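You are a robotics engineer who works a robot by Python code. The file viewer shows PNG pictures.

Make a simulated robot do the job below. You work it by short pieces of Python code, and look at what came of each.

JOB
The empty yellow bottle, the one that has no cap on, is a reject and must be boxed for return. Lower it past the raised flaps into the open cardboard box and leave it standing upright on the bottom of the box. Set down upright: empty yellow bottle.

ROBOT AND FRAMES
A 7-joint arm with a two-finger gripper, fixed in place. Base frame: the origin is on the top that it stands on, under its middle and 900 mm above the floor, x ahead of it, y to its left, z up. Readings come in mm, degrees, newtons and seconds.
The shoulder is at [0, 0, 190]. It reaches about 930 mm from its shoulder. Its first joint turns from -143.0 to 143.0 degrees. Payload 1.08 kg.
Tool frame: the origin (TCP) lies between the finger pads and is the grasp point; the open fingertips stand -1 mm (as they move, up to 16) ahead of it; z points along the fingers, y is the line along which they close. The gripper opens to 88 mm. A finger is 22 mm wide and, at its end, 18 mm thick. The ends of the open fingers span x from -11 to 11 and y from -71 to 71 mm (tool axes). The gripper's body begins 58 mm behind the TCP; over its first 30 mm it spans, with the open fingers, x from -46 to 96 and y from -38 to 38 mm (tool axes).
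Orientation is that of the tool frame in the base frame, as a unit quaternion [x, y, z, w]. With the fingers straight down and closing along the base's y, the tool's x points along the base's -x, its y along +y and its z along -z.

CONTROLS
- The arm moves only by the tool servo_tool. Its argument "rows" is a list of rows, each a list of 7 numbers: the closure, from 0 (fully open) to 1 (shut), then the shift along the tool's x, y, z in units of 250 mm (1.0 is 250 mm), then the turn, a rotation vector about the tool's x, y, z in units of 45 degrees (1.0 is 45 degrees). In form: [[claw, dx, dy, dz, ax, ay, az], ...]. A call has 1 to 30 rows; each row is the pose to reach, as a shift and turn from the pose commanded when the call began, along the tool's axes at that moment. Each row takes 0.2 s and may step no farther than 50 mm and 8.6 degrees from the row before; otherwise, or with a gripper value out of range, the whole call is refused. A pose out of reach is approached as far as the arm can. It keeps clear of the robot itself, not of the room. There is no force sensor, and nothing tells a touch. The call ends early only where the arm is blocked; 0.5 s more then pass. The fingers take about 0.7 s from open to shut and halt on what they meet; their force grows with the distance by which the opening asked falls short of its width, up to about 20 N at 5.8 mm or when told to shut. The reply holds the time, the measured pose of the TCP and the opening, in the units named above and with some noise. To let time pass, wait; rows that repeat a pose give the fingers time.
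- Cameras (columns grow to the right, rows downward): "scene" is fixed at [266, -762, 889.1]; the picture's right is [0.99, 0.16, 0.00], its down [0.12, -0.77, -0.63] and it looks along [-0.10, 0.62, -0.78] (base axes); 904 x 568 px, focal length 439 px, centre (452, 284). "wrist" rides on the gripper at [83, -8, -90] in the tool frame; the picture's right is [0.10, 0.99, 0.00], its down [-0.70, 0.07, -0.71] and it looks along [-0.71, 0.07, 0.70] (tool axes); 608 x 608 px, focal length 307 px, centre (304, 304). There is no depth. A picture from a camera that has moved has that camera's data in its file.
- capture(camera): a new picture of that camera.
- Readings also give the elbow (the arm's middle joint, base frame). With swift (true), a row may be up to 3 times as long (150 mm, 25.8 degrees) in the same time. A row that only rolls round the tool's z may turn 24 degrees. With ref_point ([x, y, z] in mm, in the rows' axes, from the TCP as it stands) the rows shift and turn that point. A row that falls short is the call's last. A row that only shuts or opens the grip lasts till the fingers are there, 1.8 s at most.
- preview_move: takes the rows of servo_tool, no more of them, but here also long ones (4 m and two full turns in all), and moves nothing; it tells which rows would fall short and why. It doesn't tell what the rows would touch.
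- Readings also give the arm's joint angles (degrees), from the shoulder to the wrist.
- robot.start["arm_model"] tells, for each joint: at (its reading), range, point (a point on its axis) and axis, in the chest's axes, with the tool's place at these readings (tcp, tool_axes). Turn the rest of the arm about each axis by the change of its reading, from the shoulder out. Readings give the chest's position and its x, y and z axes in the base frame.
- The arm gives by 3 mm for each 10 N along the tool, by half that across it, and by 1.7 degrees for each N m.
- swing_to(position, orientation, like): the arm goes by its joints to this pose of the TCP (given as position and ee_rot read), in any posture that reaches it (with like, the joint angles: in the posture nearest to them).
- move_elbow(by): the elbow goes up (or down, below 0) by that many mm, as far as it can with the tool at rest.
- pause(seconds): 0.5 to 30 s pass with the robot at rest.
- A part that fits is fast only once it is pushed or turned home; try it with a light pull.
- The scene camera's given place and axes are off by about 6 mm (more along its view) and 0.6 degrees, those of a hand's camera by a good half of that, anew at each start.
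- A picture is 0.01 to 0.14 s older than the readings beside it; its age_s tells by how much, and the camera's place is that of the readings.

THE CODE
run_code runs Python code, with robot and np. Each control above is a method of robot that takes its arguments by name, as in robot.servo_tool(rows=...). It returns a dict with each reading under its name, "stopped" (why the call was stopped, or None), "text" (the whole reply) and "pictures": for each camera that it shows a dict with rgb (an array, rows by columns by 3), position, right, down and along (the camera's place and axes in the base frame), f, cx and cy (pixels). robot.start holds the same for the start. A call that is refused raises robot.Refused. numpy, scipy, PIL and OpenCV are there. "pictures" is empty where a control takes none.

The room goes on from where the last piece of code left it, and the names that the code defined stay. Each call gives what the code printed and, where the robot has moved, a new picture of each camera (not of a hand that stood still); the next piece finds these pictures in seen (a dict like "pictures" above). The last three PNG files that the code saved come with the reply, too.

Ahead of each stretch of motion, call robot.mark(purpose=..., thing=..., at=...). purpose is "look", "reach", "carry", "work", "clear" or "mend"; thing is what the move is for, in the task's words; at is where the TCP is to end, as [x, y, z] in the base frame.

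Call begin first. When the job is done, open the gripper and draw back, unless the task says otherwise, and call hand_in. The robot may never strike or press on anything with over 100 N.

Request:
begin()

```text
The code runs in /workdir/runs/start0.
clock: 0.0
position: [435.7, 208.7, 324.1]
ee_rot: [0.0, 1.0, -0.001, 0.0]
grip_width: 88.2
joint angles: [-24.1, 13.4, -1.1, 12.6, 1.6, 29.8, 25.5]
elbow: [269.1, 127.9, 579.1]
chest position: [-0.4, 0.4, 275.0]
chest axes: [[1.0, -0.0004, 0.0], [0.0004, 1.0, 0.0], [0.0, 0.0, 1.0]]
at 0 s; pictures: scene, wrist
```

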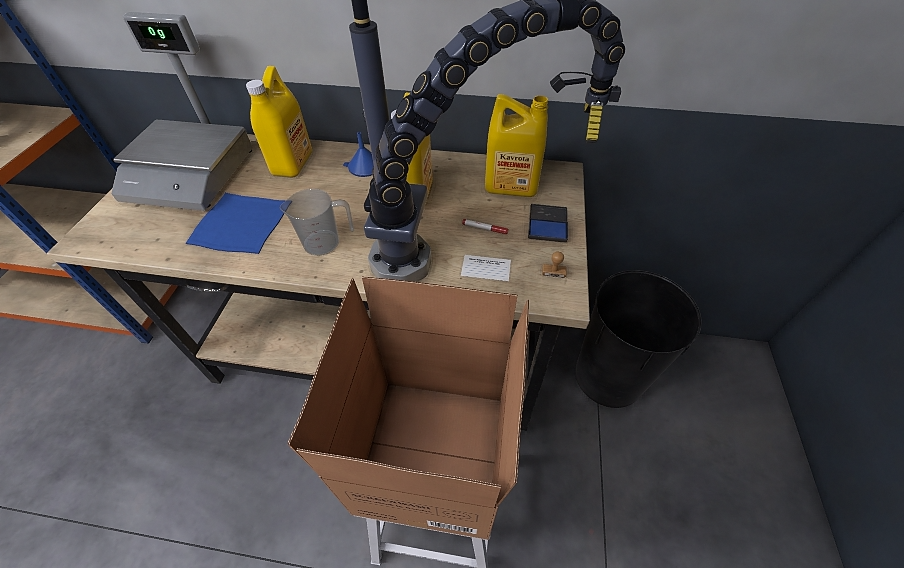

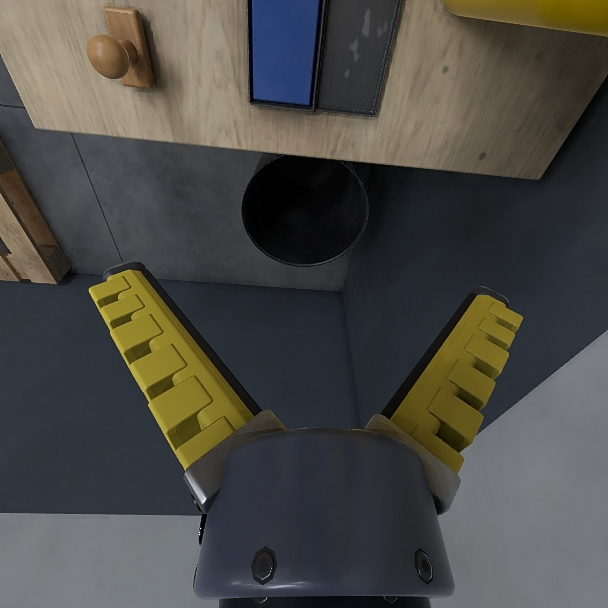

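```python
import numpy as np, cv2
from PIL import Image
s=robot.start
for k,v in s.items():
    if k!='pictures': print(k,v)
for c,p in s['pictures'].items():
    print(c,{k:(v if k!='rgb' else v.shape) for k,v in p.items()})
im=Image.fromarray(s['pictures']['scene']['rgb'])
im.save('scene0.png')
im.crop((440,60,640,260)).resize((1000,1000),Image.LANCZOS).save('a.png')
im.crop((220,20,460,280)).resize((960,1040),Image.LANCZOS).save('b.png')
im.crop((270,250,570,568)).resize((1050,1113),Image.LANCZOS).save('c.png')
```

```text
stopped None
text clock: 0.0
position: [435.7, 208.7, 324.1]
ee_rot: [0.0, 1.0, -0.001, 0.0]
grip_width: 88.2
joint angles: [-24.1, 13.4, -1.1, 12.6, 1.6, 29.8, 25.5]
elbow: [269.1, 127.9, 579.1]
chest position: [-0.4, 0.4, 275.0]
chest axes: [[1.0, -0.0004, 0.0], [0.0004, 1.0, 0.0], [0.0, 0.0, 1.0]]
clock 0.0
position [435.7, 208.7, 324.1]
ee_rot [0.0, 1.0, -0.001, 0.0]
grip_width 88.2
joint angles [-24.1, 13.4, -1.1, 12.6, 1.6, 29.8, 25.5]
elbow [269.1, 127.9, 579.1]
chest position [-0.4, 0.4, 275.0]
chest axes [[1.0, -0.0004, 0.0], [0.0004, 1.0, 0.0], [0.0, 0.0, 1.0]]
arm_model {'at': [-24.13, 13.43, -1.07, 12.58, 1.62, 29.79, 25.51], 'range': [[-141.0, 141.0], [-24.0, 37.0], [-36.0, 36.0], [-17.0, 37.0], [-164.0, 164.0], [-39.0, 39.0], [-172.0, 172.0]], 'point': [[0.0, 0.0, -85.0], [35.0, 15.7, 104.6], [100.7, 46.3, 190.1], [268.0, 129.6, 301.5], [318.6, 153.7, 300.9], [435.8, 209.6, 223.3], [435.8, 209.6, 163.3]], 'axis': [[0.0, 0.0, -1.0], [-1.2263, 2.7379, 0.0], [1.3922, 0.6236, -1.2934], [-1.7221, 3.6085, -0.114], [0.9026, 0.4304, -0.0108], [-1.2913, 2.7079, -0.0004], [0.0002, -0.0001, -1.0]], 'slides': [False, False, False, False, False, False, False], 'tcp': [435.8, 209.6, 48.4], 'tool_axes': [[-1.0, 0.0003, -0.0002], [0.0003, 1.0, -0.0001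], [0.0002, -0.0001, -1.0]]}
scene {'position': array([ 266. , -762. ,  889.1]), 'right': array([0.987 , 0.1605, 0.    ]), 'down': array([ 0.1249, -0.768 , -0.6281]), 'along': array([-0.1008,  0.62  , -0.7781]), 'f': 439.1, 'cx': 452.0, 'cy': 284.0, 'age_s': 0.097, 'rgb': (568, 904, 3)}
wrist {'position': array([353.3, 201.8, 413.8]), 'right': array([-1.013e-01,  9.949e-01, -2.000e-04]), 'down': array([0.7009, 0.0714, 0.7097]), 'along': array([ 0.7062,  0.0717, -0.7045]), 'f': 307.3, 'cx': 304.0, 'cy': 304.0, 'age_s': 0.019, 'rgb': (608, 608, 3)}
at 0 s; pictures: a.png, b.png, c.png
```

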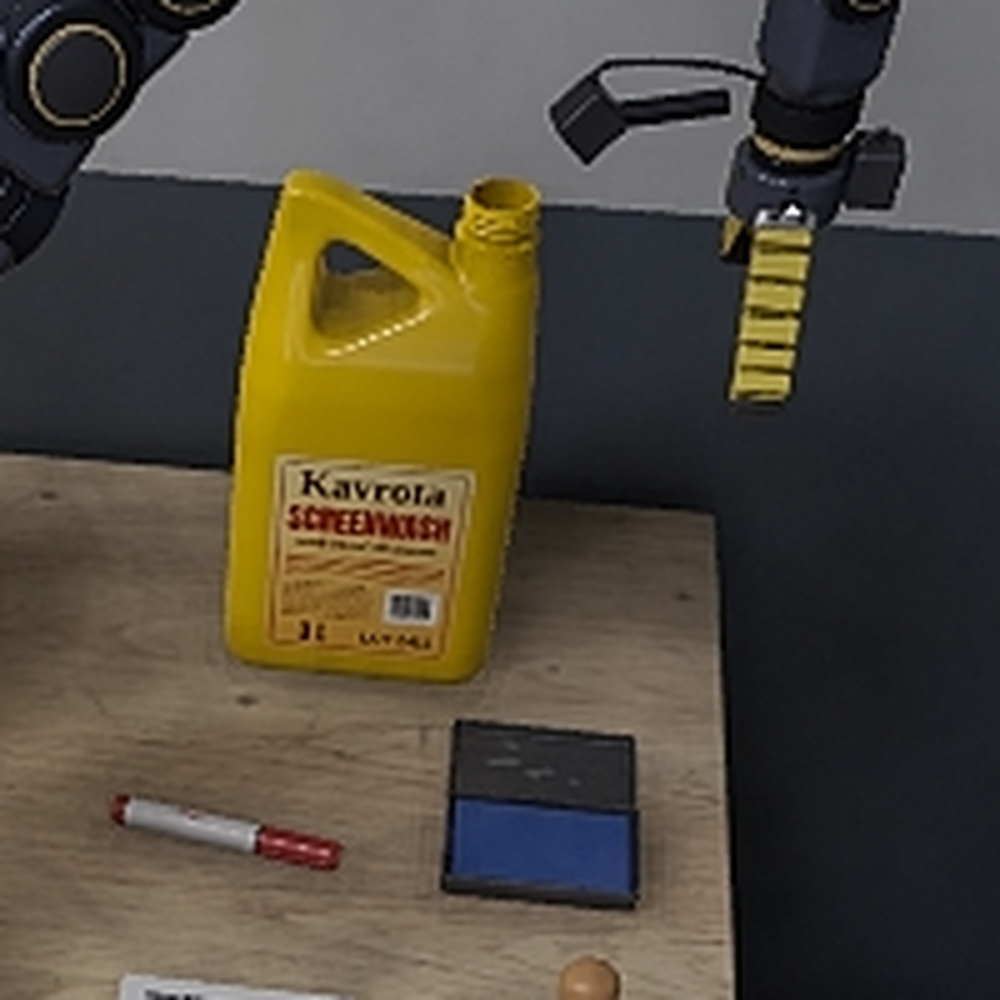

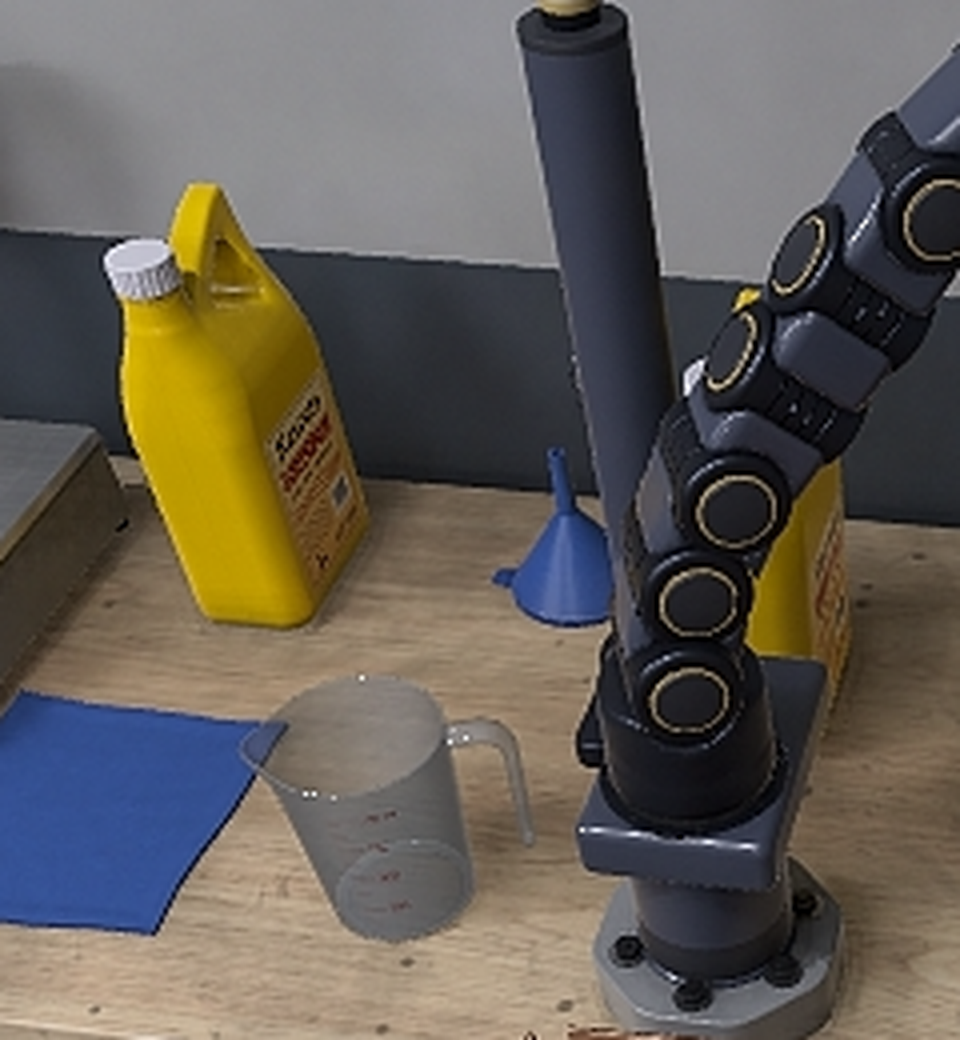

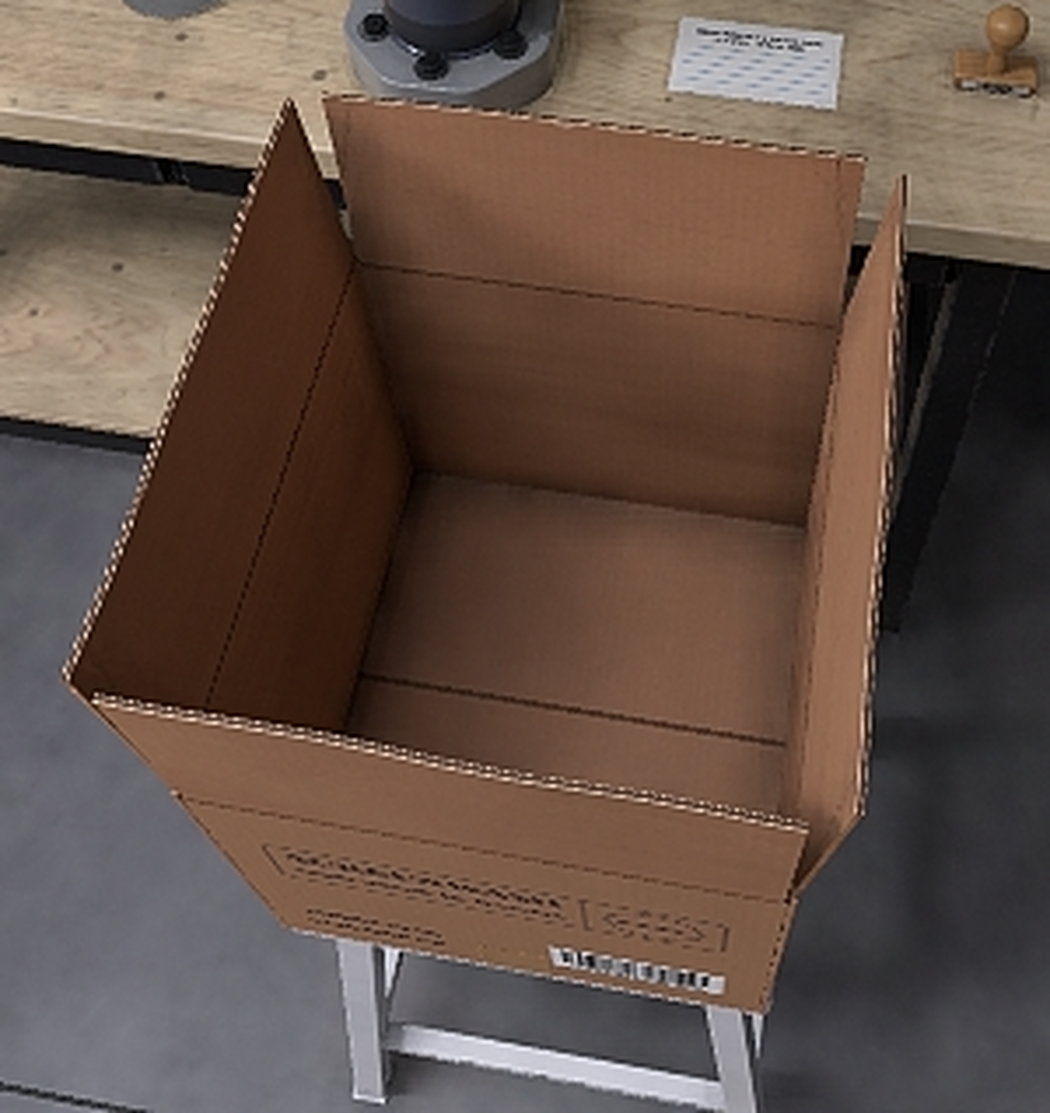

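```python
from scipy.spatial.transform import Rotation as Rot
S0=s['pictures']['scene']; W0=s['pictures']['wrist']
def ray(p,u,v):
    d=np.array(p['along'])+np.array(p['right'])*(u-p['cx'])/p['f']+np.array(p['down'])*(v-p['cy'])/p['f']
    return np.array(p['position'],float),d/np.linalg.norm(d)
def hit(p,u,v,z,ax=2):
    o,d=ray(p,u,v); return o+d*(z-o[ax])/d[ax]
def proj(p,X):
    X=np.array(X,float)-p['position']; w=X@p['along']
    return np.array([p['cx']+p['f']*(X@p['right'])/w,p['cy']+p['f']*(X@p['down'])/w]).T
def crop(p,box,k,name,grid=None):
    im=Image.fromarray(p['rgb']).crop(box); im=im.resize((im.width*k,im.height*k),Image.BICUBIC); im.save(name); return im
np.set_printoptions(precision=1,suppress=True)
print('origin',proj(S0,[0,0,0]),'tcp',proj(S0,s['position']))
for n,(u,v) in dict(bl=(486,192),br=(536,196),tabFR=(589,328),tabBR=(583,163),tabFL=(47,253)).items(): print(n,hit(S0,u,v,0))
for n,(u,v) in dict(tabFR=(35,128),tabBR=(541,180),b1=(446,12)).items(): print(n,hit(W0,u,v,0))
print('foot',hit(S0,376,564,-900))
def c2(x,y): return 270+x/3.5,250+y/3.5
pts=dict(botBL=(413,470),botBR=(806,526),foldBL=(356,262),foldBR=(841,328),foldFL=(178,794),foldFR=(797,901),outFL=(285,927),outFR=(765,1013),flapB_L=(325,97),flapB_R=(865,158),flapF_L=(95,696),flapF_R=(807,828),flapL_B=(290,100),flapL_F=(66,675),flapR_B=(905,177),flapR_F=(862,812))
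for n,q in pts.items():
    print(n,[hit(S0,*c2(*q),z) for z in (-300,-200,0,100,200)])
```

```text
origin [400.3 261.9] tcp [590.6 125.6]
bl [196.5 329.   -0. ]
br [351.9 334.8   0. ]
tabFR [ 498.2 -135.    -0. ]
tabBR [500.  530.5   0. ]
tabFL [-969.9 -124.4    0. ]
tabFR [ 499.9 -111.2    0. ]
tabBR [497.5 540.1   0. ]
b1 [351.3 340.9   0. ]
foot [ -25.4 -606.4 -900. ]
botBL [array([ -12.9, -218.5, -300. ]), array([  10.6, -264.2, -200. ]), array([  57.5, -355.6,    0. ]), array([  80.9, -401.3,  100. ]), array([ 104.4, -447. ,  200. ])]
botBR [array([ 317.4, -215.2, -300. ]), array([ 313.1, -261.2, -200. ]), array([ 304.4, -353.2,    0. ]), array([ 300.1, -399.2,  100. ]), array([ 295.8, -445.1,  200. ])]
foldBL [array([-117.3,  -24. , -300. ]), array([ -85. ,  -86.1, -200. ]), array([ -20.6, -210.2,    0. ]), array([  11.6, -272.3,  100. ]), array([  43.9, -334.3,  200. ])]
foldBR [array([ 331. ,  -22.7, -300. ]), array([ 325.5,  -84.9, -200. ]), array([ 314.6, -209.2,    0. ]), array([ 309.1, -271.4,  100. ]), array([ 303.7, -333.6,  200. ])]
foldFL [array([-118.4, -497.2, -300. ]), array([ -86.1, -519.4, -200. ]), array([ -21.4, -564. ,    0. ]), array([  10.9, -586.2,  100. ]), array([  43.2, -608.5,  200. ])]
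foldFR [array([ 337. , -495.6, -300. ]), array([ 331., -518., -200.]), array([ 319.1, -562.8,    0. ]), array([ 313.1, -585.2,  100. ]), array([ 307.1, -607.6,  200. ])]
outFL [array([ -14.2, -569.5, -300. ]), array([   9.3, -585.7, -200. ]), array([  56.5, -618. ,    0. ]), array([  80. , -634.2,  100. ]), array([ 103.6, -650.4,  200. ])]
outFR [array([ 322.2, -567.9, -300. ]), array([ 317.5, -584.3, -200. ]), array([ 308. , -616.9,    0. ]), array([ 303.3, -633.2,  100. ]), array([ 298.6, -649.5,  200. ])]
flapB_L [array([-202.4,  163.2, -300. ]), array([-163. ,   85.4, -200. ]), array([-84.2, -70.2,  -0. ]), array([ -44.8, -148. ,  100. ]), array([  -5.4, -225.8,  200. ])]
flapB_R [array([ 339.1,  172.9, -300. ]), array([ 332.9,   94.3, -200. ]), array([320.6, -62.9,   0. ]), array([ 314.5, -141.6,  100. ]), array([ 308.3, -220.2,  200. ])]
flapF_L [array([-205.4, -439.4, -300. ]), array([-165.8, -466.5, -200. ]), array([ -86.5, -520.8,    0. ]), array([ -46.9, -547.9,  100. ]), array([  -7.2, -575.1,  200. ])]
flapF_R [array([ 339.5, -446.4, -300. ]), array([ 333.3, -472.9, -200. ]), array([ 321., -526.,    0.]), array([ 314.8, -552.5,  100. ]), array([ 308.6, -579.1,  200. ])]
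flapL_B [array([-236. ,  153.8, -300. ]), array([-193.8,   76.7, -200. ]), array([-109.3,  -77.3,    0. ]), array([ -67.1, -154.3,  100. ]), array([ -24.9, -231.3,  200. ])]
flapL_F [array([-233.5, -427.8, -300. ]), array([-191.5, -455.9, -200. ]), array([-107.5, -512.1,   -0. ]), array([ -65.5, -540.2,  100. ]), array([ -23.5, -568.3,  200. ])]
flapR_B [array([ 378.8,  156. , -300. ]), array([ 369.3,   78.8, -200. ]), array([350.3, -75.6,  -0. ]), array([ 340.8, -152.8,  100. ]), array([ 331.3, -230. ,  200. ])]
flapR_F [array([ 378.1, -429. , -300. ]), array([ 368.6, -457. , -200. ]), array([ 349.8, -513. ,    0. ]), array([ 340.4, -541. ,  100. ]), array([ 330.9, -569. ,  200. ])]
at 0 s; pictures: none, as the robot has not moved
```

```python
def c1(x,y): return 440+x/5,60+y/5
for n,q in dict(neck=(505,193),neckL=(468,195),neckR=(541,197),htop=(303,175),hmid=(385,210),hlow=(450,240),holeTop=(338,240),holeR=(420,295),holeBL=(322,335)).items():
    print(n,[hit(S0,*c1(*q),y,1) for y in (365,377,390)])
def c3(x,y): return 220+x/4,20+y/4
for q in [(205,620),(305,628),(370,520)]: print(hit(S0,*c3(*q),0))
ims=[robot.capture(camera='scene')['pictures']['scene']['rgb'].astype(float) for i in range(6)]
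SA=dict(S0); SA['rgb']=np.mean(ims,0).astype(np.uint8)
crop(SA,(470,80,570,210),8,'a.png')
crop(SA,(330,470,530,568),6,'b.png')
print(robot.capture(camera='scene')['text'])
```

```text
neck [array([319.7, 365. , 297.3]), array([320.2, 377. , 291. ]), array([320.9, 390. , 284.2])]
neckL [array([300.7, 365. , 294.6]), array([301.1, 377. , 288.3]), array([301.5, 390. , 281.4])]
neckR [array([338.5, 365. , 296.8]), array([339.3, 377. , 290.5]), array([340.1, 390. , 283.6])]
htop [array([213.3, 365. , 298.2]), array([212.7, 377. , 291.9]), array([212.1, 390. , 285. ])]
hmid [array([258.4, 365. , 282.6]), array([258.3, 377. , 276.1]), array([258.3, 390. , 269.1])]
hlow [array([294.8, 365. , 268.8]), array([295.1, 377. , 262.2]), array([295.5, 390. , 255.1])]
holeTop [array([235.2, 365. , 263.5]), array([234.9, 377. , 256.8]), array([234.5, 390. , 249.6])]
holeR [array([283. , 365. , 235.6]), array([283.2, 377. , 228.7]), array([283.4, 390. , 221.1])]
holeBL [array([231.9, 365. , 206.4]), array([231.5, 377. , 199.1]), array([231.1, 390. , 191.3])]
[-502.9  302.     0. ]
[-418.7  305.2    0. ]
[-420.  456.    0.]
taken
at 0 s; pictures: a.png, b.png
```

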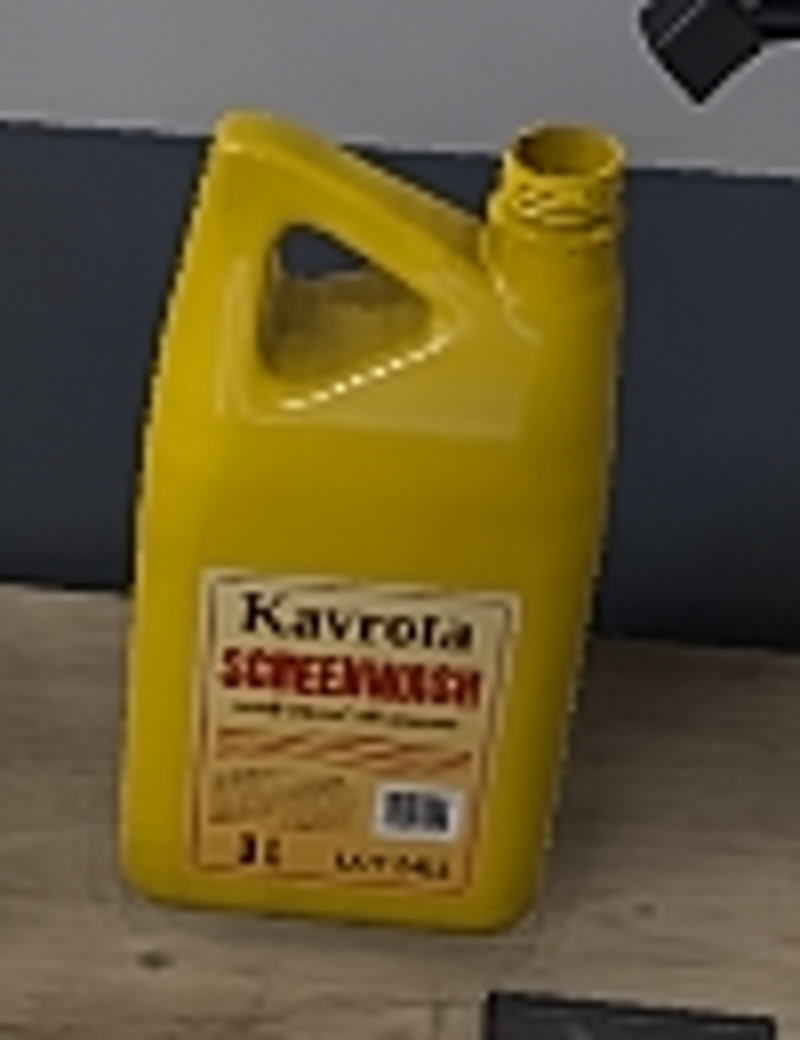

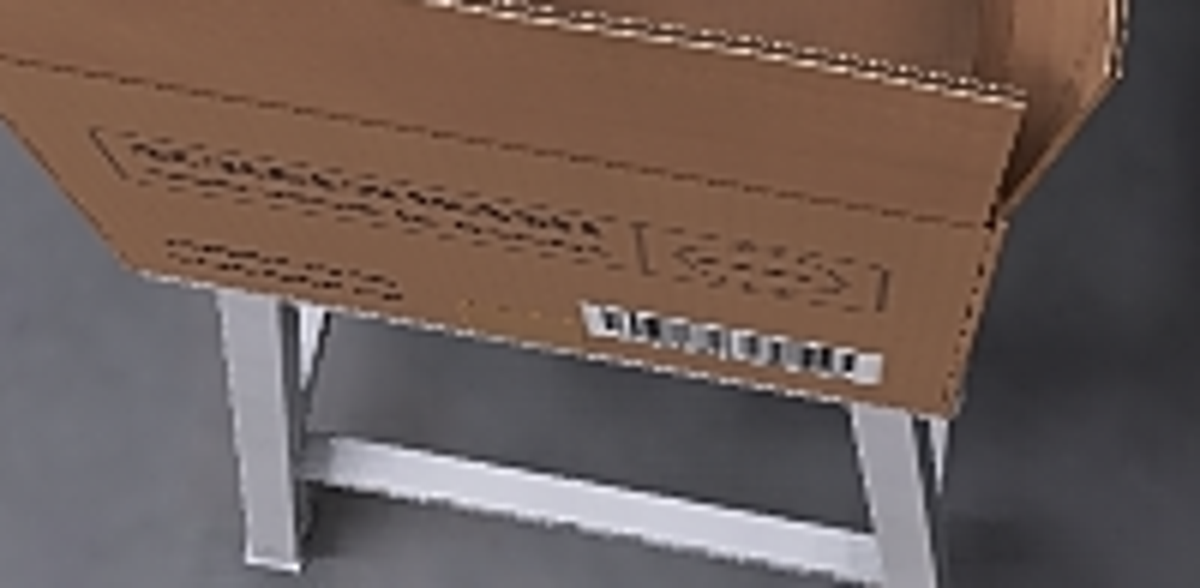

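```python
R0=Rot.from_quat([0,1,0,0])
def ori(yaw): return Rot.from_euler('z',yaw,degrees=True)*R0
cmd=dict(p=np.array([435.8,209.2,323.8]),R=R0)
def mkrows(poses):
    rows=[]
    for c,p,R in poses:
        d=cmd['R'].inv().apply(np.array(p,float)-cmd['p'])/250
        a=(cmd['R'].inv()*R).as_rotvec(degrees=True)/45
        rows.append([float(c),*map(float,d),*map(float,a)])
    return rows
def go(poses):
    r=robot.servo_tool(rows=mkrows(poses))
    cmd['p']=np.array(poses[-1][1],float); cmd['R']=poses[-1][2]
    print(r['text']); print('stopped',r['stopped']); return r
way=[(0,[270,376,350],ori(0)),(0,[270,376,252],ori(0)),(0,[280,370,420],ori(0)),(0,[400,200,500],ori(-20)),(0,[440,0,540],ori(-40)),(0,[350,-250,540],ori(-65)),(0,[150,-385,540],ori(-90)),(0,[150,-385,250],ori(-90)),(0,[150,-385,50],ori(-90)),(0,[150,-385,-60],ori(-90)),(0,[150,-385,-120],ori(-90))]
print(robot.preview_move(rows=mkrows(way))['text'])
print(robot.preview_move(rows=mkrows(way[:-1])))
```

```text
would fall short: row 4, 5, 6, 7, 8 (row 4: joint 6 at its end (1 is at the shoulder); short by 137.0 mm and 12.0 degrees; another posture of the arm reaches the last pose)
{'stopped': None, 'text': 'would fall short: row 4, 5, 6, 7, 8 (row 4: joint 6 at its end (1 is at the shoulder); short by 137.0 mm and 12.0 degrees; another posture of the arm reaches the last pose)', 'would fall short': 'row 4, 5, 6, 7, 8 (row 4: joint 6 at its end (1 is at the shoulder); short by 137.0 mm and 12.0 degrees; another posture of the arm reaches the last pose)', 'pictures': {}}
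at 0 s; pictures: scene, wrist
```

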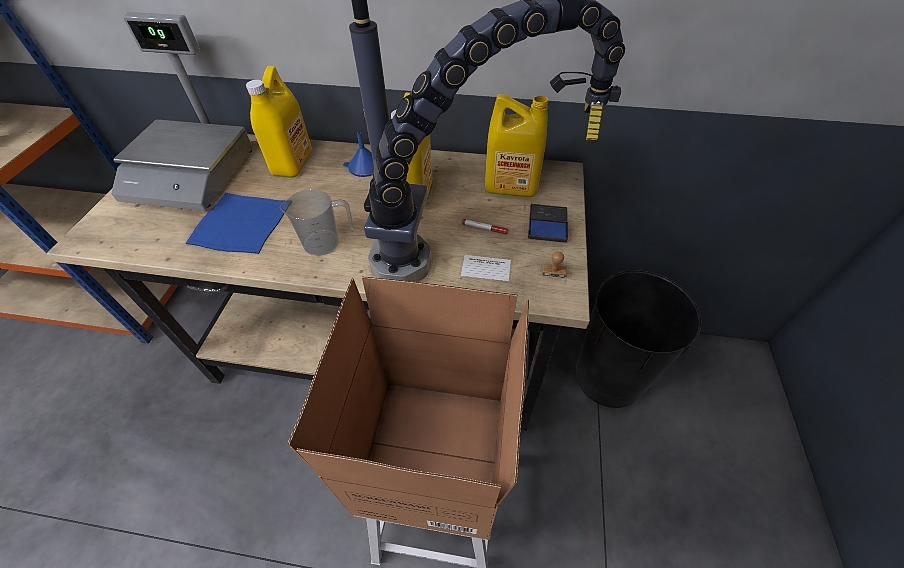

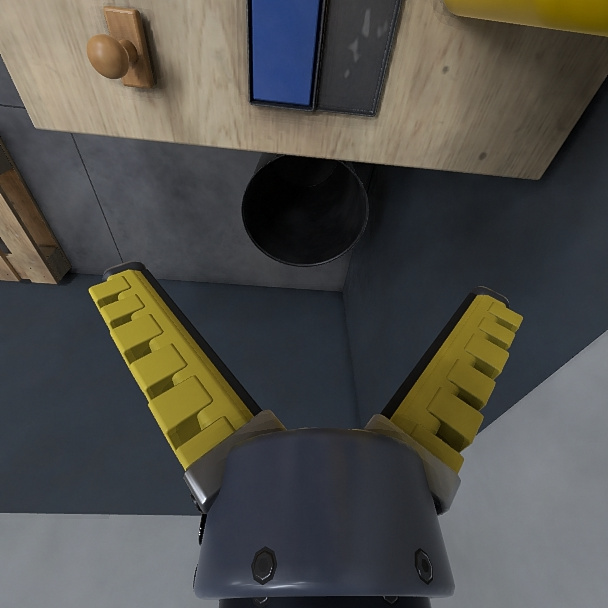

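```python
def radial(r,az,z,lean=0,yaw=None):
    # lean>0: fingers point outward
    Rz=Rot.from_euler('z',az,degrees=True)
    R=Rz*Rot.from_euler('y',-lean,degrees=True)*R0
    return Rz.apply([r,0,z]),R
import re
for lean in (0,15,30,45):
  for r in (300,350,400,450,500,550):
    out=[]
    for z in (350,400,450,500,550):
        p,R=radial(r,25,z,lean)
        t=robot.preview_move(rows=mkrows([(0,p,R)]))['text']
        m=re.search(r'short by ([\d.]+) mm and ([\d.]+)',t)
        out.append(f"{z}:"+(m.group(1)+'/'+m.group(2) if m else 'ok'))
    print(lean,r,out)
print(t)
```

```text
0 300 ['350:ok', '400:ok', '450:ok', '500:ok', '550:56.0/5.0']
0 350 ['350:ok', '400:ok', '450:ok', '500:ok', '550:74.0/7.0']
0 400 ['350:ok', '400:ok', '450:ok', '500:30.0/4.0', '550:95.0/10.0']
0 450 ['350:ok', '400:ok', '450:ok', '500:62.0/8.0', '550:116.0/13.0']
0 500 ['350:ok', '400:ok', '450:42.0/8.0', '500:88.0/12.0', '550:138.0/15.0']
0 550 ['350:7.0/2.0', '400:37.0/9.0', '450:74.0/13.0', '500:115.0/15.0', '550:159.0/17.0']
15 300 ['350:ok', '400:ok', '450:ok', '500:ok', '550:ok']
15 350 ['350:ok', '400:ok', '450:ok', '500:ok', '550:ok']
15 400 ['350:ok', '400:ok', '450:ok', '500:ok', '550:ok']
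15 450 ['350:ok', '400:ok', '450:ok', '500:ok', '550:27.0/3.0']
15 500 ['350:ok', '400:ok', '450:ok', '500:ok', '550:76.0/10.0']
15 550 ['350:ok', '400:ok', '450:ok', '500:62.0/9.0', '550:118.0/15.0']
30 300 ['350:ok', '400:ok', '450:ok', '500:ok', '550:ok']
30 350 ['350:ok', '400:ok', '450:ok', '500:ok', '550:ok']
30 400 ['350:ok', '400:ok', '450:ok', '500:ok', '550:ok']
30 450 ['350:ok', '400:ok', '450:ok', '500:ok', '550:ok']
30 500 ['350:ok', '400:ok', '450:ok', '500:ok', '550:ok']
30 550 ['350:ok', '400:ok', '450:ok', '500:ok', '550:22.0/4.0']
45 300 ['350:25.0/7.0', '400:ok', '450:ok', '500:ok', '550:ok']
45 350 ['350:ok', '400:ok', '450:ok', '500:ok', '550:ok']
45 400 ['350:ok', '400:ok', '450:ok', '500:ok', '550:ok']
45 450 ['350:ok', '400:ok', '450:ok', '500:ok', '550:ok']
45 500 ['350:ok', '400:ok', '450:ok', '500:ok', '550:ok']
45 550 ['350:ok', '400:ok', '450:ok', '500:ok', '550:ok']
every row is in reach
at 0 s; pictures: scene, wrist
```

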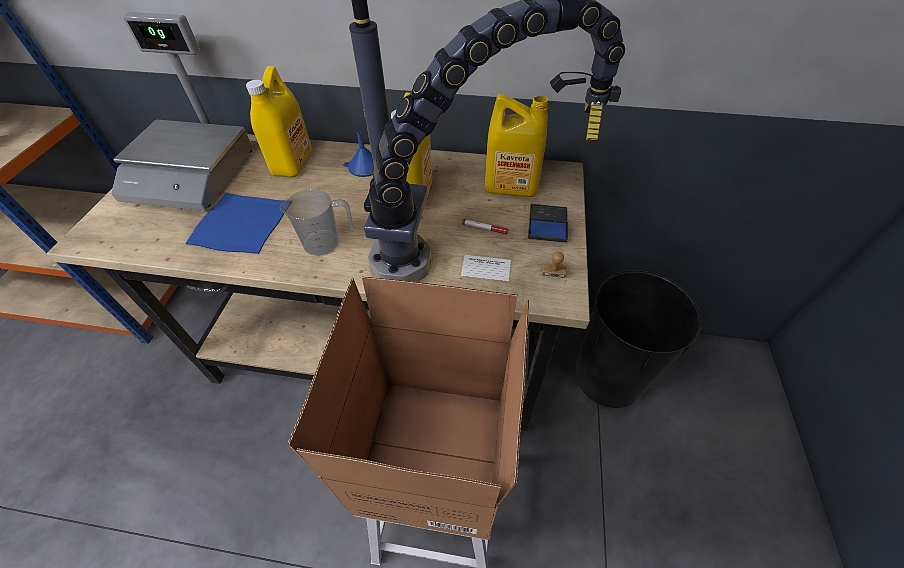

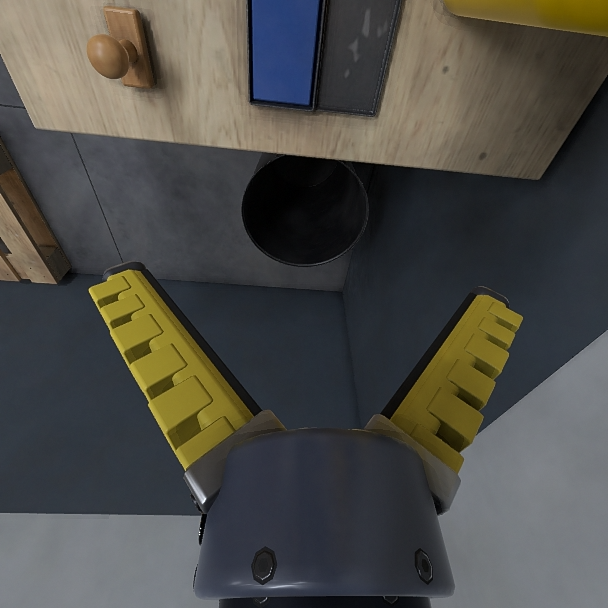

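```python
def ease(n):
    t=np.arange(1,n+1)/n
    return 0.5*(t*t*(3-2*t))+0.5*(0.5-0.5*np.cos(np.pi*t))
p0=cmd['p'].copy(); p1=np.array([268,376,345.])
poses=[(0,p0+(p1-p0)*u+np.array([0,0,18*np.sin(np.pi*u)]),R0) for u in ease(9)]
print(robot.preview_move(rows=mkrows(poses))['text'])
robot.mark(purpose='reach',thing='empty yellow bottle',at=p1.tolist())
r=go(poses)
```

```text
every row is in reach
clock: 2.3
position: [268.7, 377.1, 345.4]
ee_rot: [0.0, 1.0, -0.001, 0.001]
grip_width: 88.2
joint angles: [-39.9, 11.5, -9.8, 13.0, 16.1, 30.7, 51.9]
elbow: [155.1, 228.4, 590.9]
joints allow a turn about the tool's z of: [120.0, -230.0]
chest position: [-0.4, 0.4, 275.0]
chest axes: [[1.0, 0.0, 0.0], [0.0, 1.0, 0.0], [0.0, 0.0, 1.0]]
stopped None
at 2 s; pictures: scene, wrist
```

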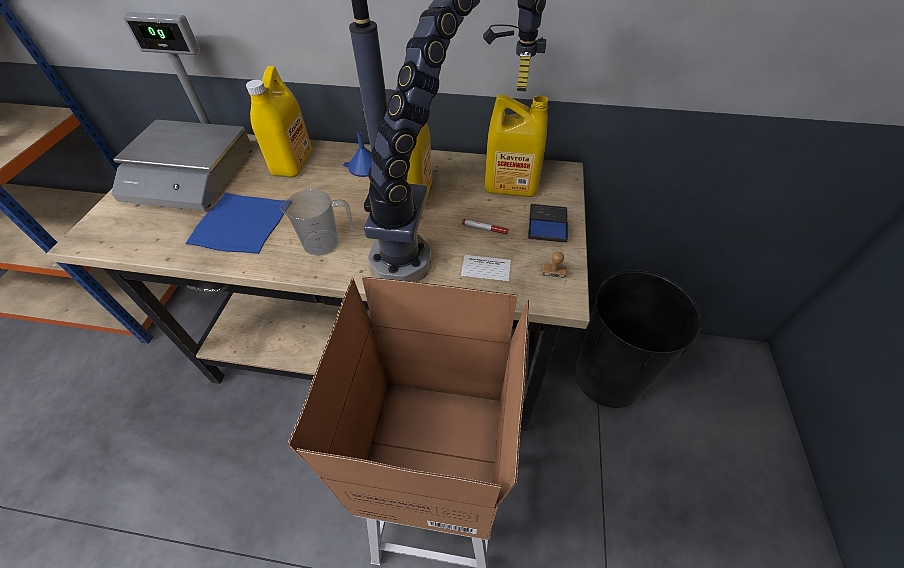

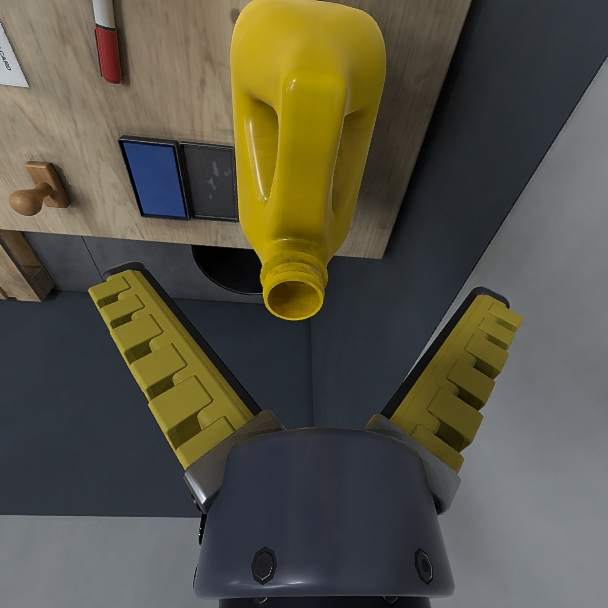

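```python
W1=seen['wrist']; S1=seen['scene']
def tri(*obs):
    A=np.zeros((3,3));b=np.zeros(3);rs=[]
    for p,u,v in obs:
        o,d=ray(p,u,v); M=np.eye(3)-np.outer(d,d); A+=M; b+=M@o; rs.append((M,o))
    X=np.linalg.solve(A,b); return X,np.array([np.linalg.norm(M@(X-o)) for M,o in rs])
print(W1['position'])
print('neck',tri((S0,470+568/8,80+153/8),(W1,294,298)))
print('handle top',tri((S0,470+246/8,80+130/8),(W1,315,78)))
for u,v in [(284,90),(346,95),(277,170),(333,175),(273,235),(322,240)]:
    print((u,v),[hit(W1,u,v,z) for z in (285,270,255,240)])
print('stamp',tri((S0,557.5,257),(W1,26,201)),tri((S0,557.5,257),(W0,108,56)),tri((W1,26,201),(W0,108,56)))
print('corner',hit(W1,383,258,0),hit(W0,541,180,0),hit(S0,583,163,0))
crop(W1,(200,0,420,340),3,'a.png')
crop(S1,(470,10,570,150),7,'b.png')
print(proj(S1,[268.5,376.5-44,345]),proj(S1,[268.5,376.5-71,345]))
```

```text
[185.3 369.  435.3]
neck (array([321.8, 375.8, 291.9]), array([2., 2.]))
handle top (array([210.7, 375.9, 288.4]), array([2.8, 2.8]))
(284, 90) [array([213.6, 363.6, 285. ]), array([216.5, 363.1, 270. ]), array([219.3, 362.5, 255. ]), array([222.1, 362. , 240. ])]
(346, 95) [array([212.8, 389.1, 285. ]), array([215.5, 391.1, 270. ]), array([218.3, 393.1, 255. ]), array([221. , 395.2, 240. ])]
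(277, 170) [array([246.2, 362. , 285. ]), array([252.3, 361.3, 270. ]), array([258.3, 360.6, 255. ]), array([264.4, 359.9, 240. ])]
(333, 175) [array([245.8, 389.3, 285. ]), array([251.9, 391.3, 270. ]), array([257.9, 393.4, 255. ]), array([263.9, 395.4, 240. ])]
(273, 235) [array([282.8, 361.2, 285. ]), array([292.5, 360.4, 270. ]), array([302.2, 359.6, 255. ]), array([312. , 358.8, 240. ])]
(322, 240) [array([283.3, 389.3, 285. ]), array([293.1, 391.3, 270. ]), array([302.8, 393.3, 255. ]), array([312.6, 395.4, 240. ])]
stamp (array([410.1,  29.2,  60. ]), array([0.1, 0.1])) (array([410.3,  29.7,  59.6]), array([0.1, 0.1])) (array([409.9,  29.8,  60.4]), array([0.3, 0.3]))
corner [494.9 539.1  -0. ] [497.5 540.1   0. ] [500.  530.5   0. ]
[523.   85.3] [522.3  90.6]
at 2 s; pictures: a.png, b.png
```

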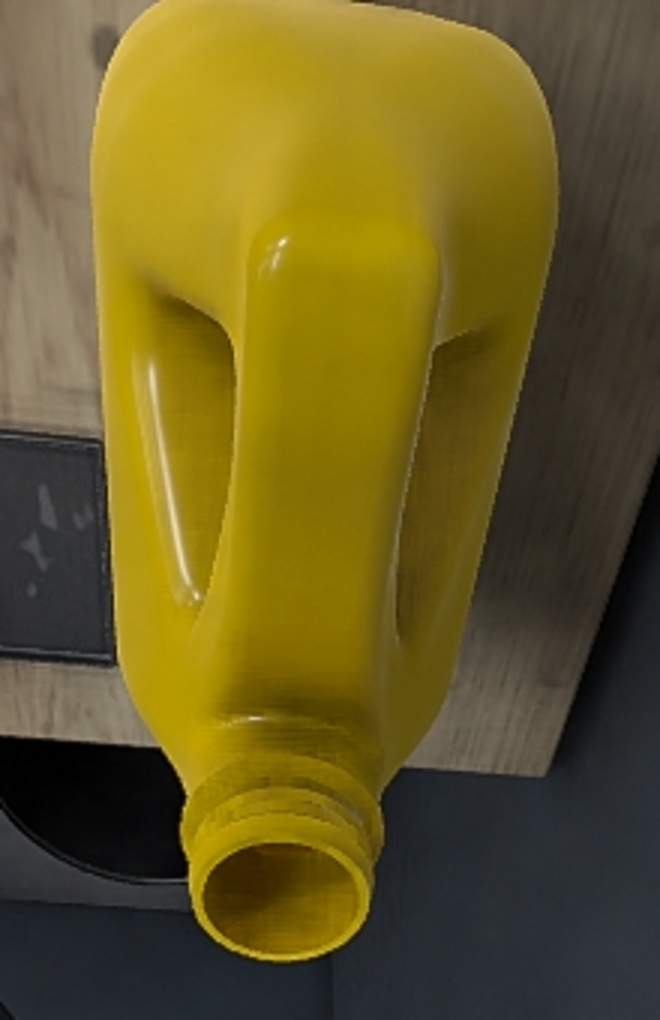

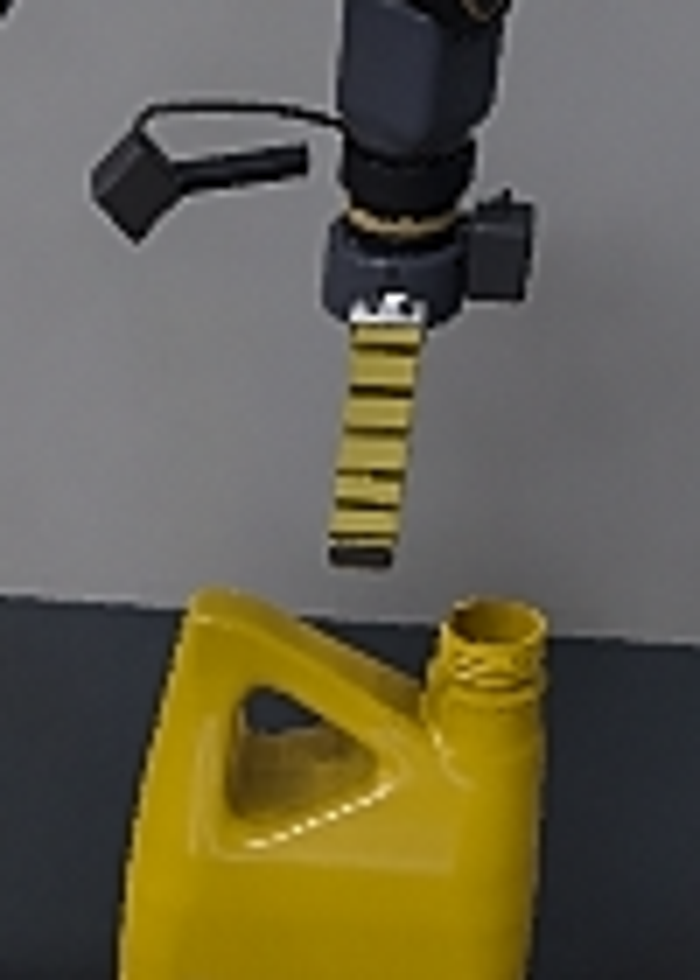

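```python
p0=cmd['p'].copy(); p1=np.array([265,375.6,254.])
poses=[(0.3*u,p0+(p1-p0)*u,R0) for u in ease(5)]+[(1.0,p1,R0)]
robot.mark(purpose='reach',thing='empty yellow bottle',at=p1.tolist())
r=go(poses)
```

```text
clock: 4.6
position: [265.5, 376.8, 253.9]
ee_rot: [0.001, 1.0, 0.0, 0.0]
grip_width: 44.0
joint angles: [-42.0, 12.3, -10.8, 17.7, 18.2, 23.8, 49.4]
elbow: [157.0, 248.9, 555.4]
joints allow a turn about the tool's z of: [120.0, -230.0]
chest position: [-0.4, 0.4, 275.0]
chest axes: [[1.0, 0.0, 0.0], [0.0, 1.0, 0.0], [0.0, 0.0, 1.0]]
stopped None
at 5 s; pictures: scene, wrist
```

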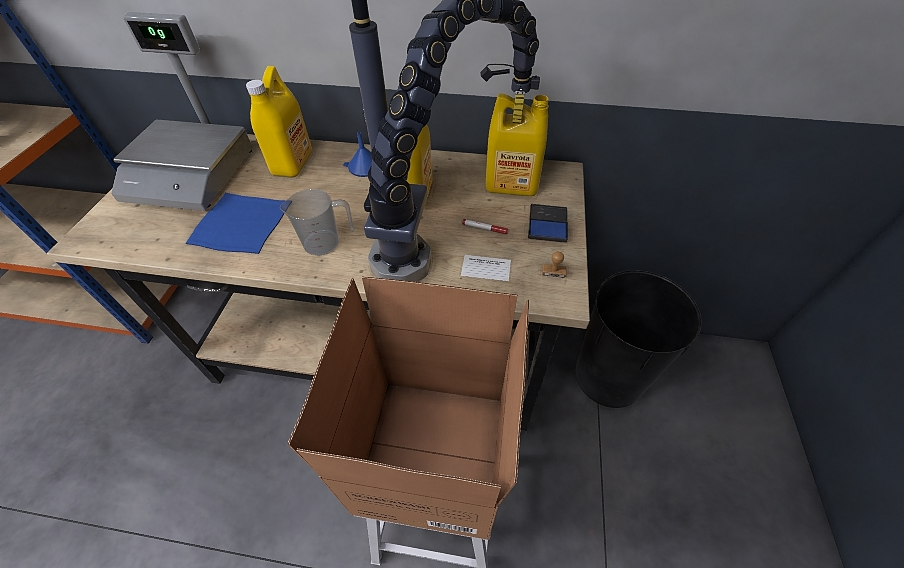

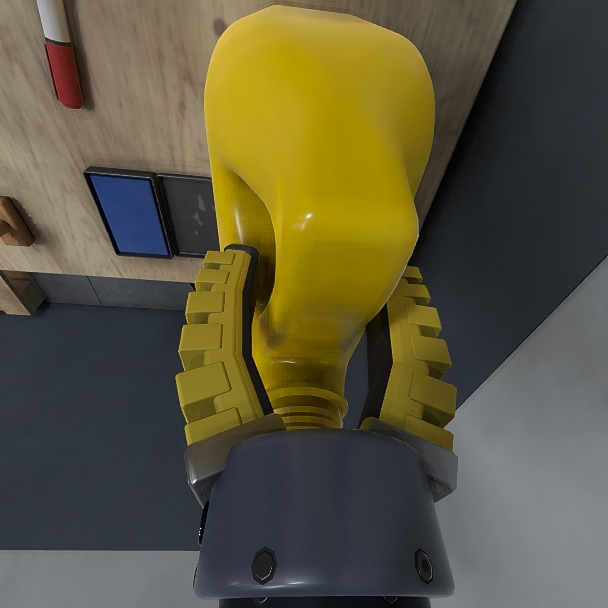

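```python
W2=seen['wrist']; S2=seen['scene']
im=np.mean([robot.capture(camera='wrist')['pictures']['wrist']['rgb'].astype(float) for i in range(5)],0)
W2a=dict(W2); W2a['rgb']=(255*(im/255)**0.7).astype(np.uint8)
crop(W2a,(160,180,480,460),4,'a.png')
im=np.mean([robot.capture(camera='scene')['pictures']['scene']['rgb'].astype(float) for i in range(5)],0)
S2a=dict(S2); S2a['rgb']=im.astype(np.uint8)
crop(S2a,(475,55,565,155),10,'b.png')
for u,v in [(258,252),(252,300),(252,350),(272,412),(366,340),(366,400),(385,310),(408,268),(225,248)]:
    print((u,v),hit(W2,u,v,265.5-11,0),hit(W2,u,v,265.5+11,0))
```

```text
(258, 252) [254.5 357.5 246.4] [276.5 354.2 216.3]
(252, 300) [254.5 358.3 272.7] [276.5 355.3 250.7]
(252, 350) [254.5 360.7 292.4] [276.5 358.4 276.5]
(272, 412) [254.5 367.6 310.2] [276.5 367.4 299.8]
(366, 340) [254.5 394.1 286.2] [276.5 402.1 268.4]
(366, 400) [254.5 391.3 305.9] [276.5 398.4 294.1]
(385, 310) [254.5 402.5 272.9] [276.5 413.1 250.9]
(408, 268) [254.5 416.3 248.7] [276.5 431.2 219.3]
(225, 248) [254.5 344.8 245.6] [276.5 337.6 215.2]
at 5 s; pictures: a.png, b.png
```

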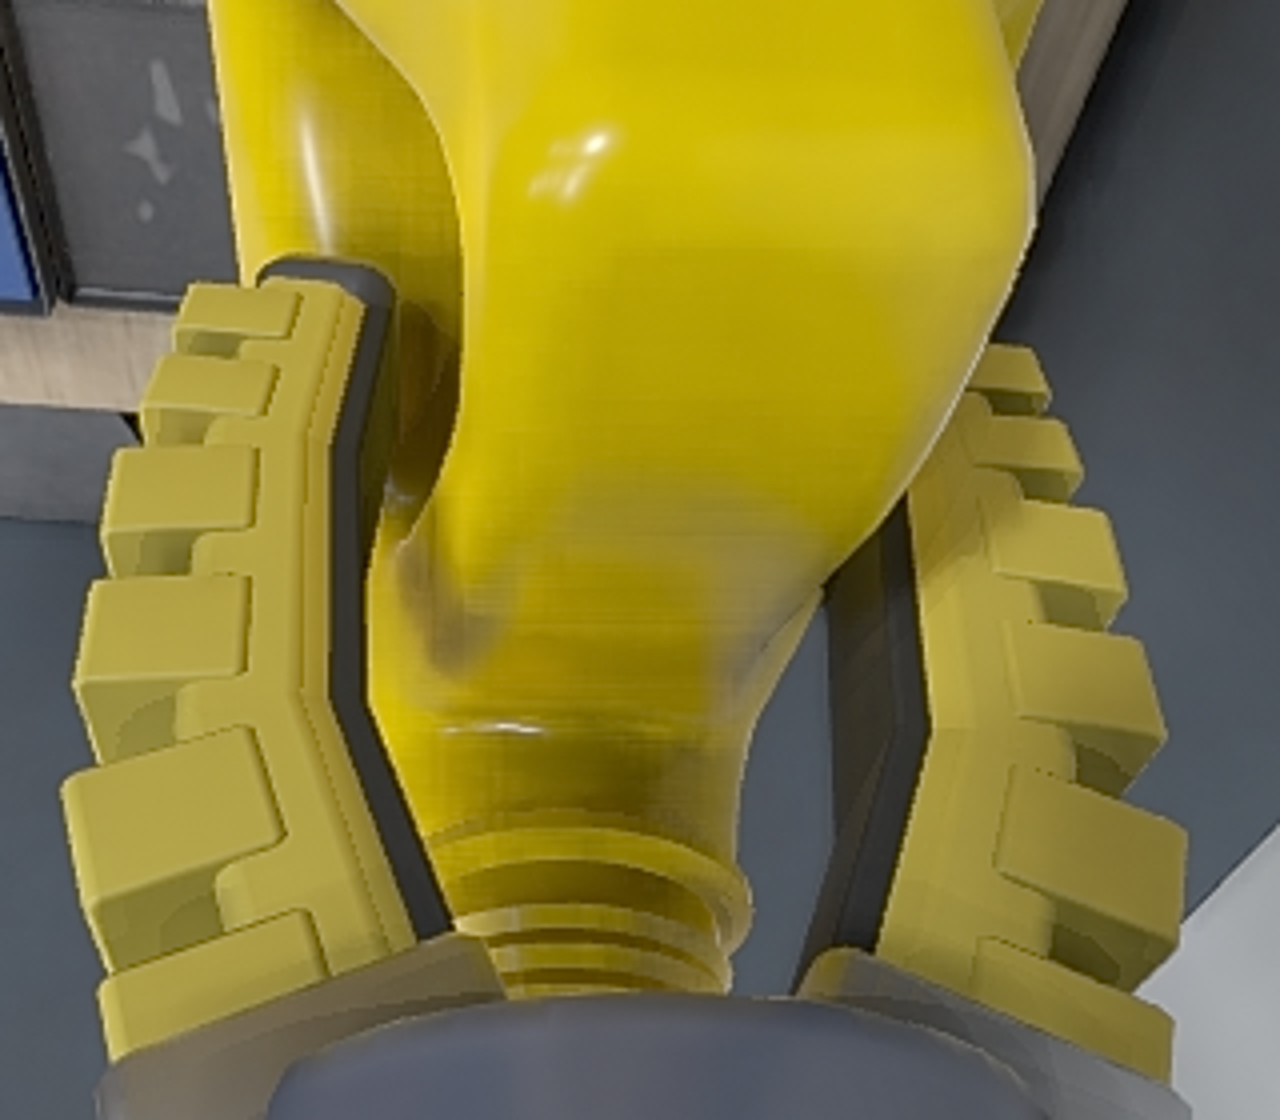

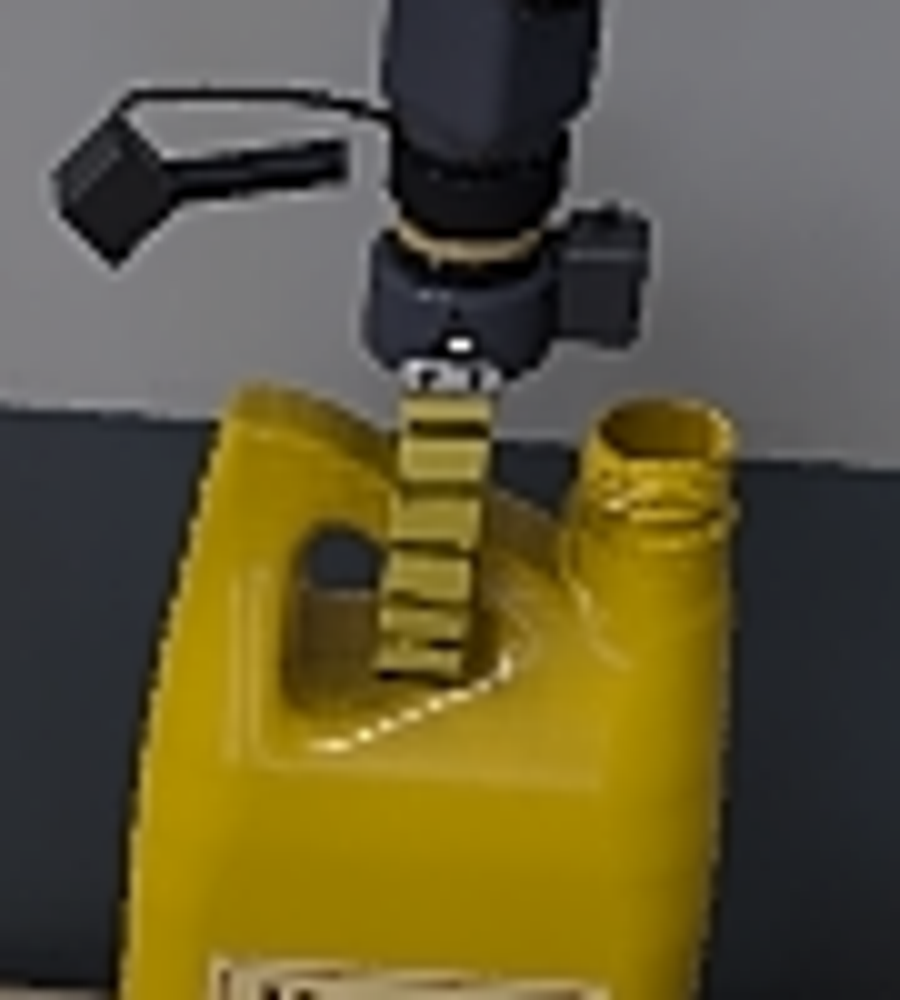

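```python
p0=cmd['p'].copy(); p1=np.array([265,375.6,300.])
poses=[(1,p0+(p1-p0)*u,R0) for u in ease(4)]
robot.mark(purpose='carry',thing='empty yellow bottle',at=p1.tolist())
r=go(poses)
```

```text
clock: 5.9
position: [265.4, 375.6, 299.3]
ee_rot: [0.001, 1.0, -0.001, -0.001]
grip_width: 44.0
joint angles: [-40.8, 11.5, -10.6, 15.8, 17.6, 27.0, 50.4]
elbow: [153.9, 237.2, 577.5]
joints allow a turn about the tool's z of: [120.0, -230.0]
chest position: [-0.4, 0.4, 275.0]
chest axes: [[1.0, 0.0, 0.0], [0.0, 1.0, 0.0], [0.0, 0.0, 1.0]]
stopped None
at 6 s; pictures: scene, wrist
```

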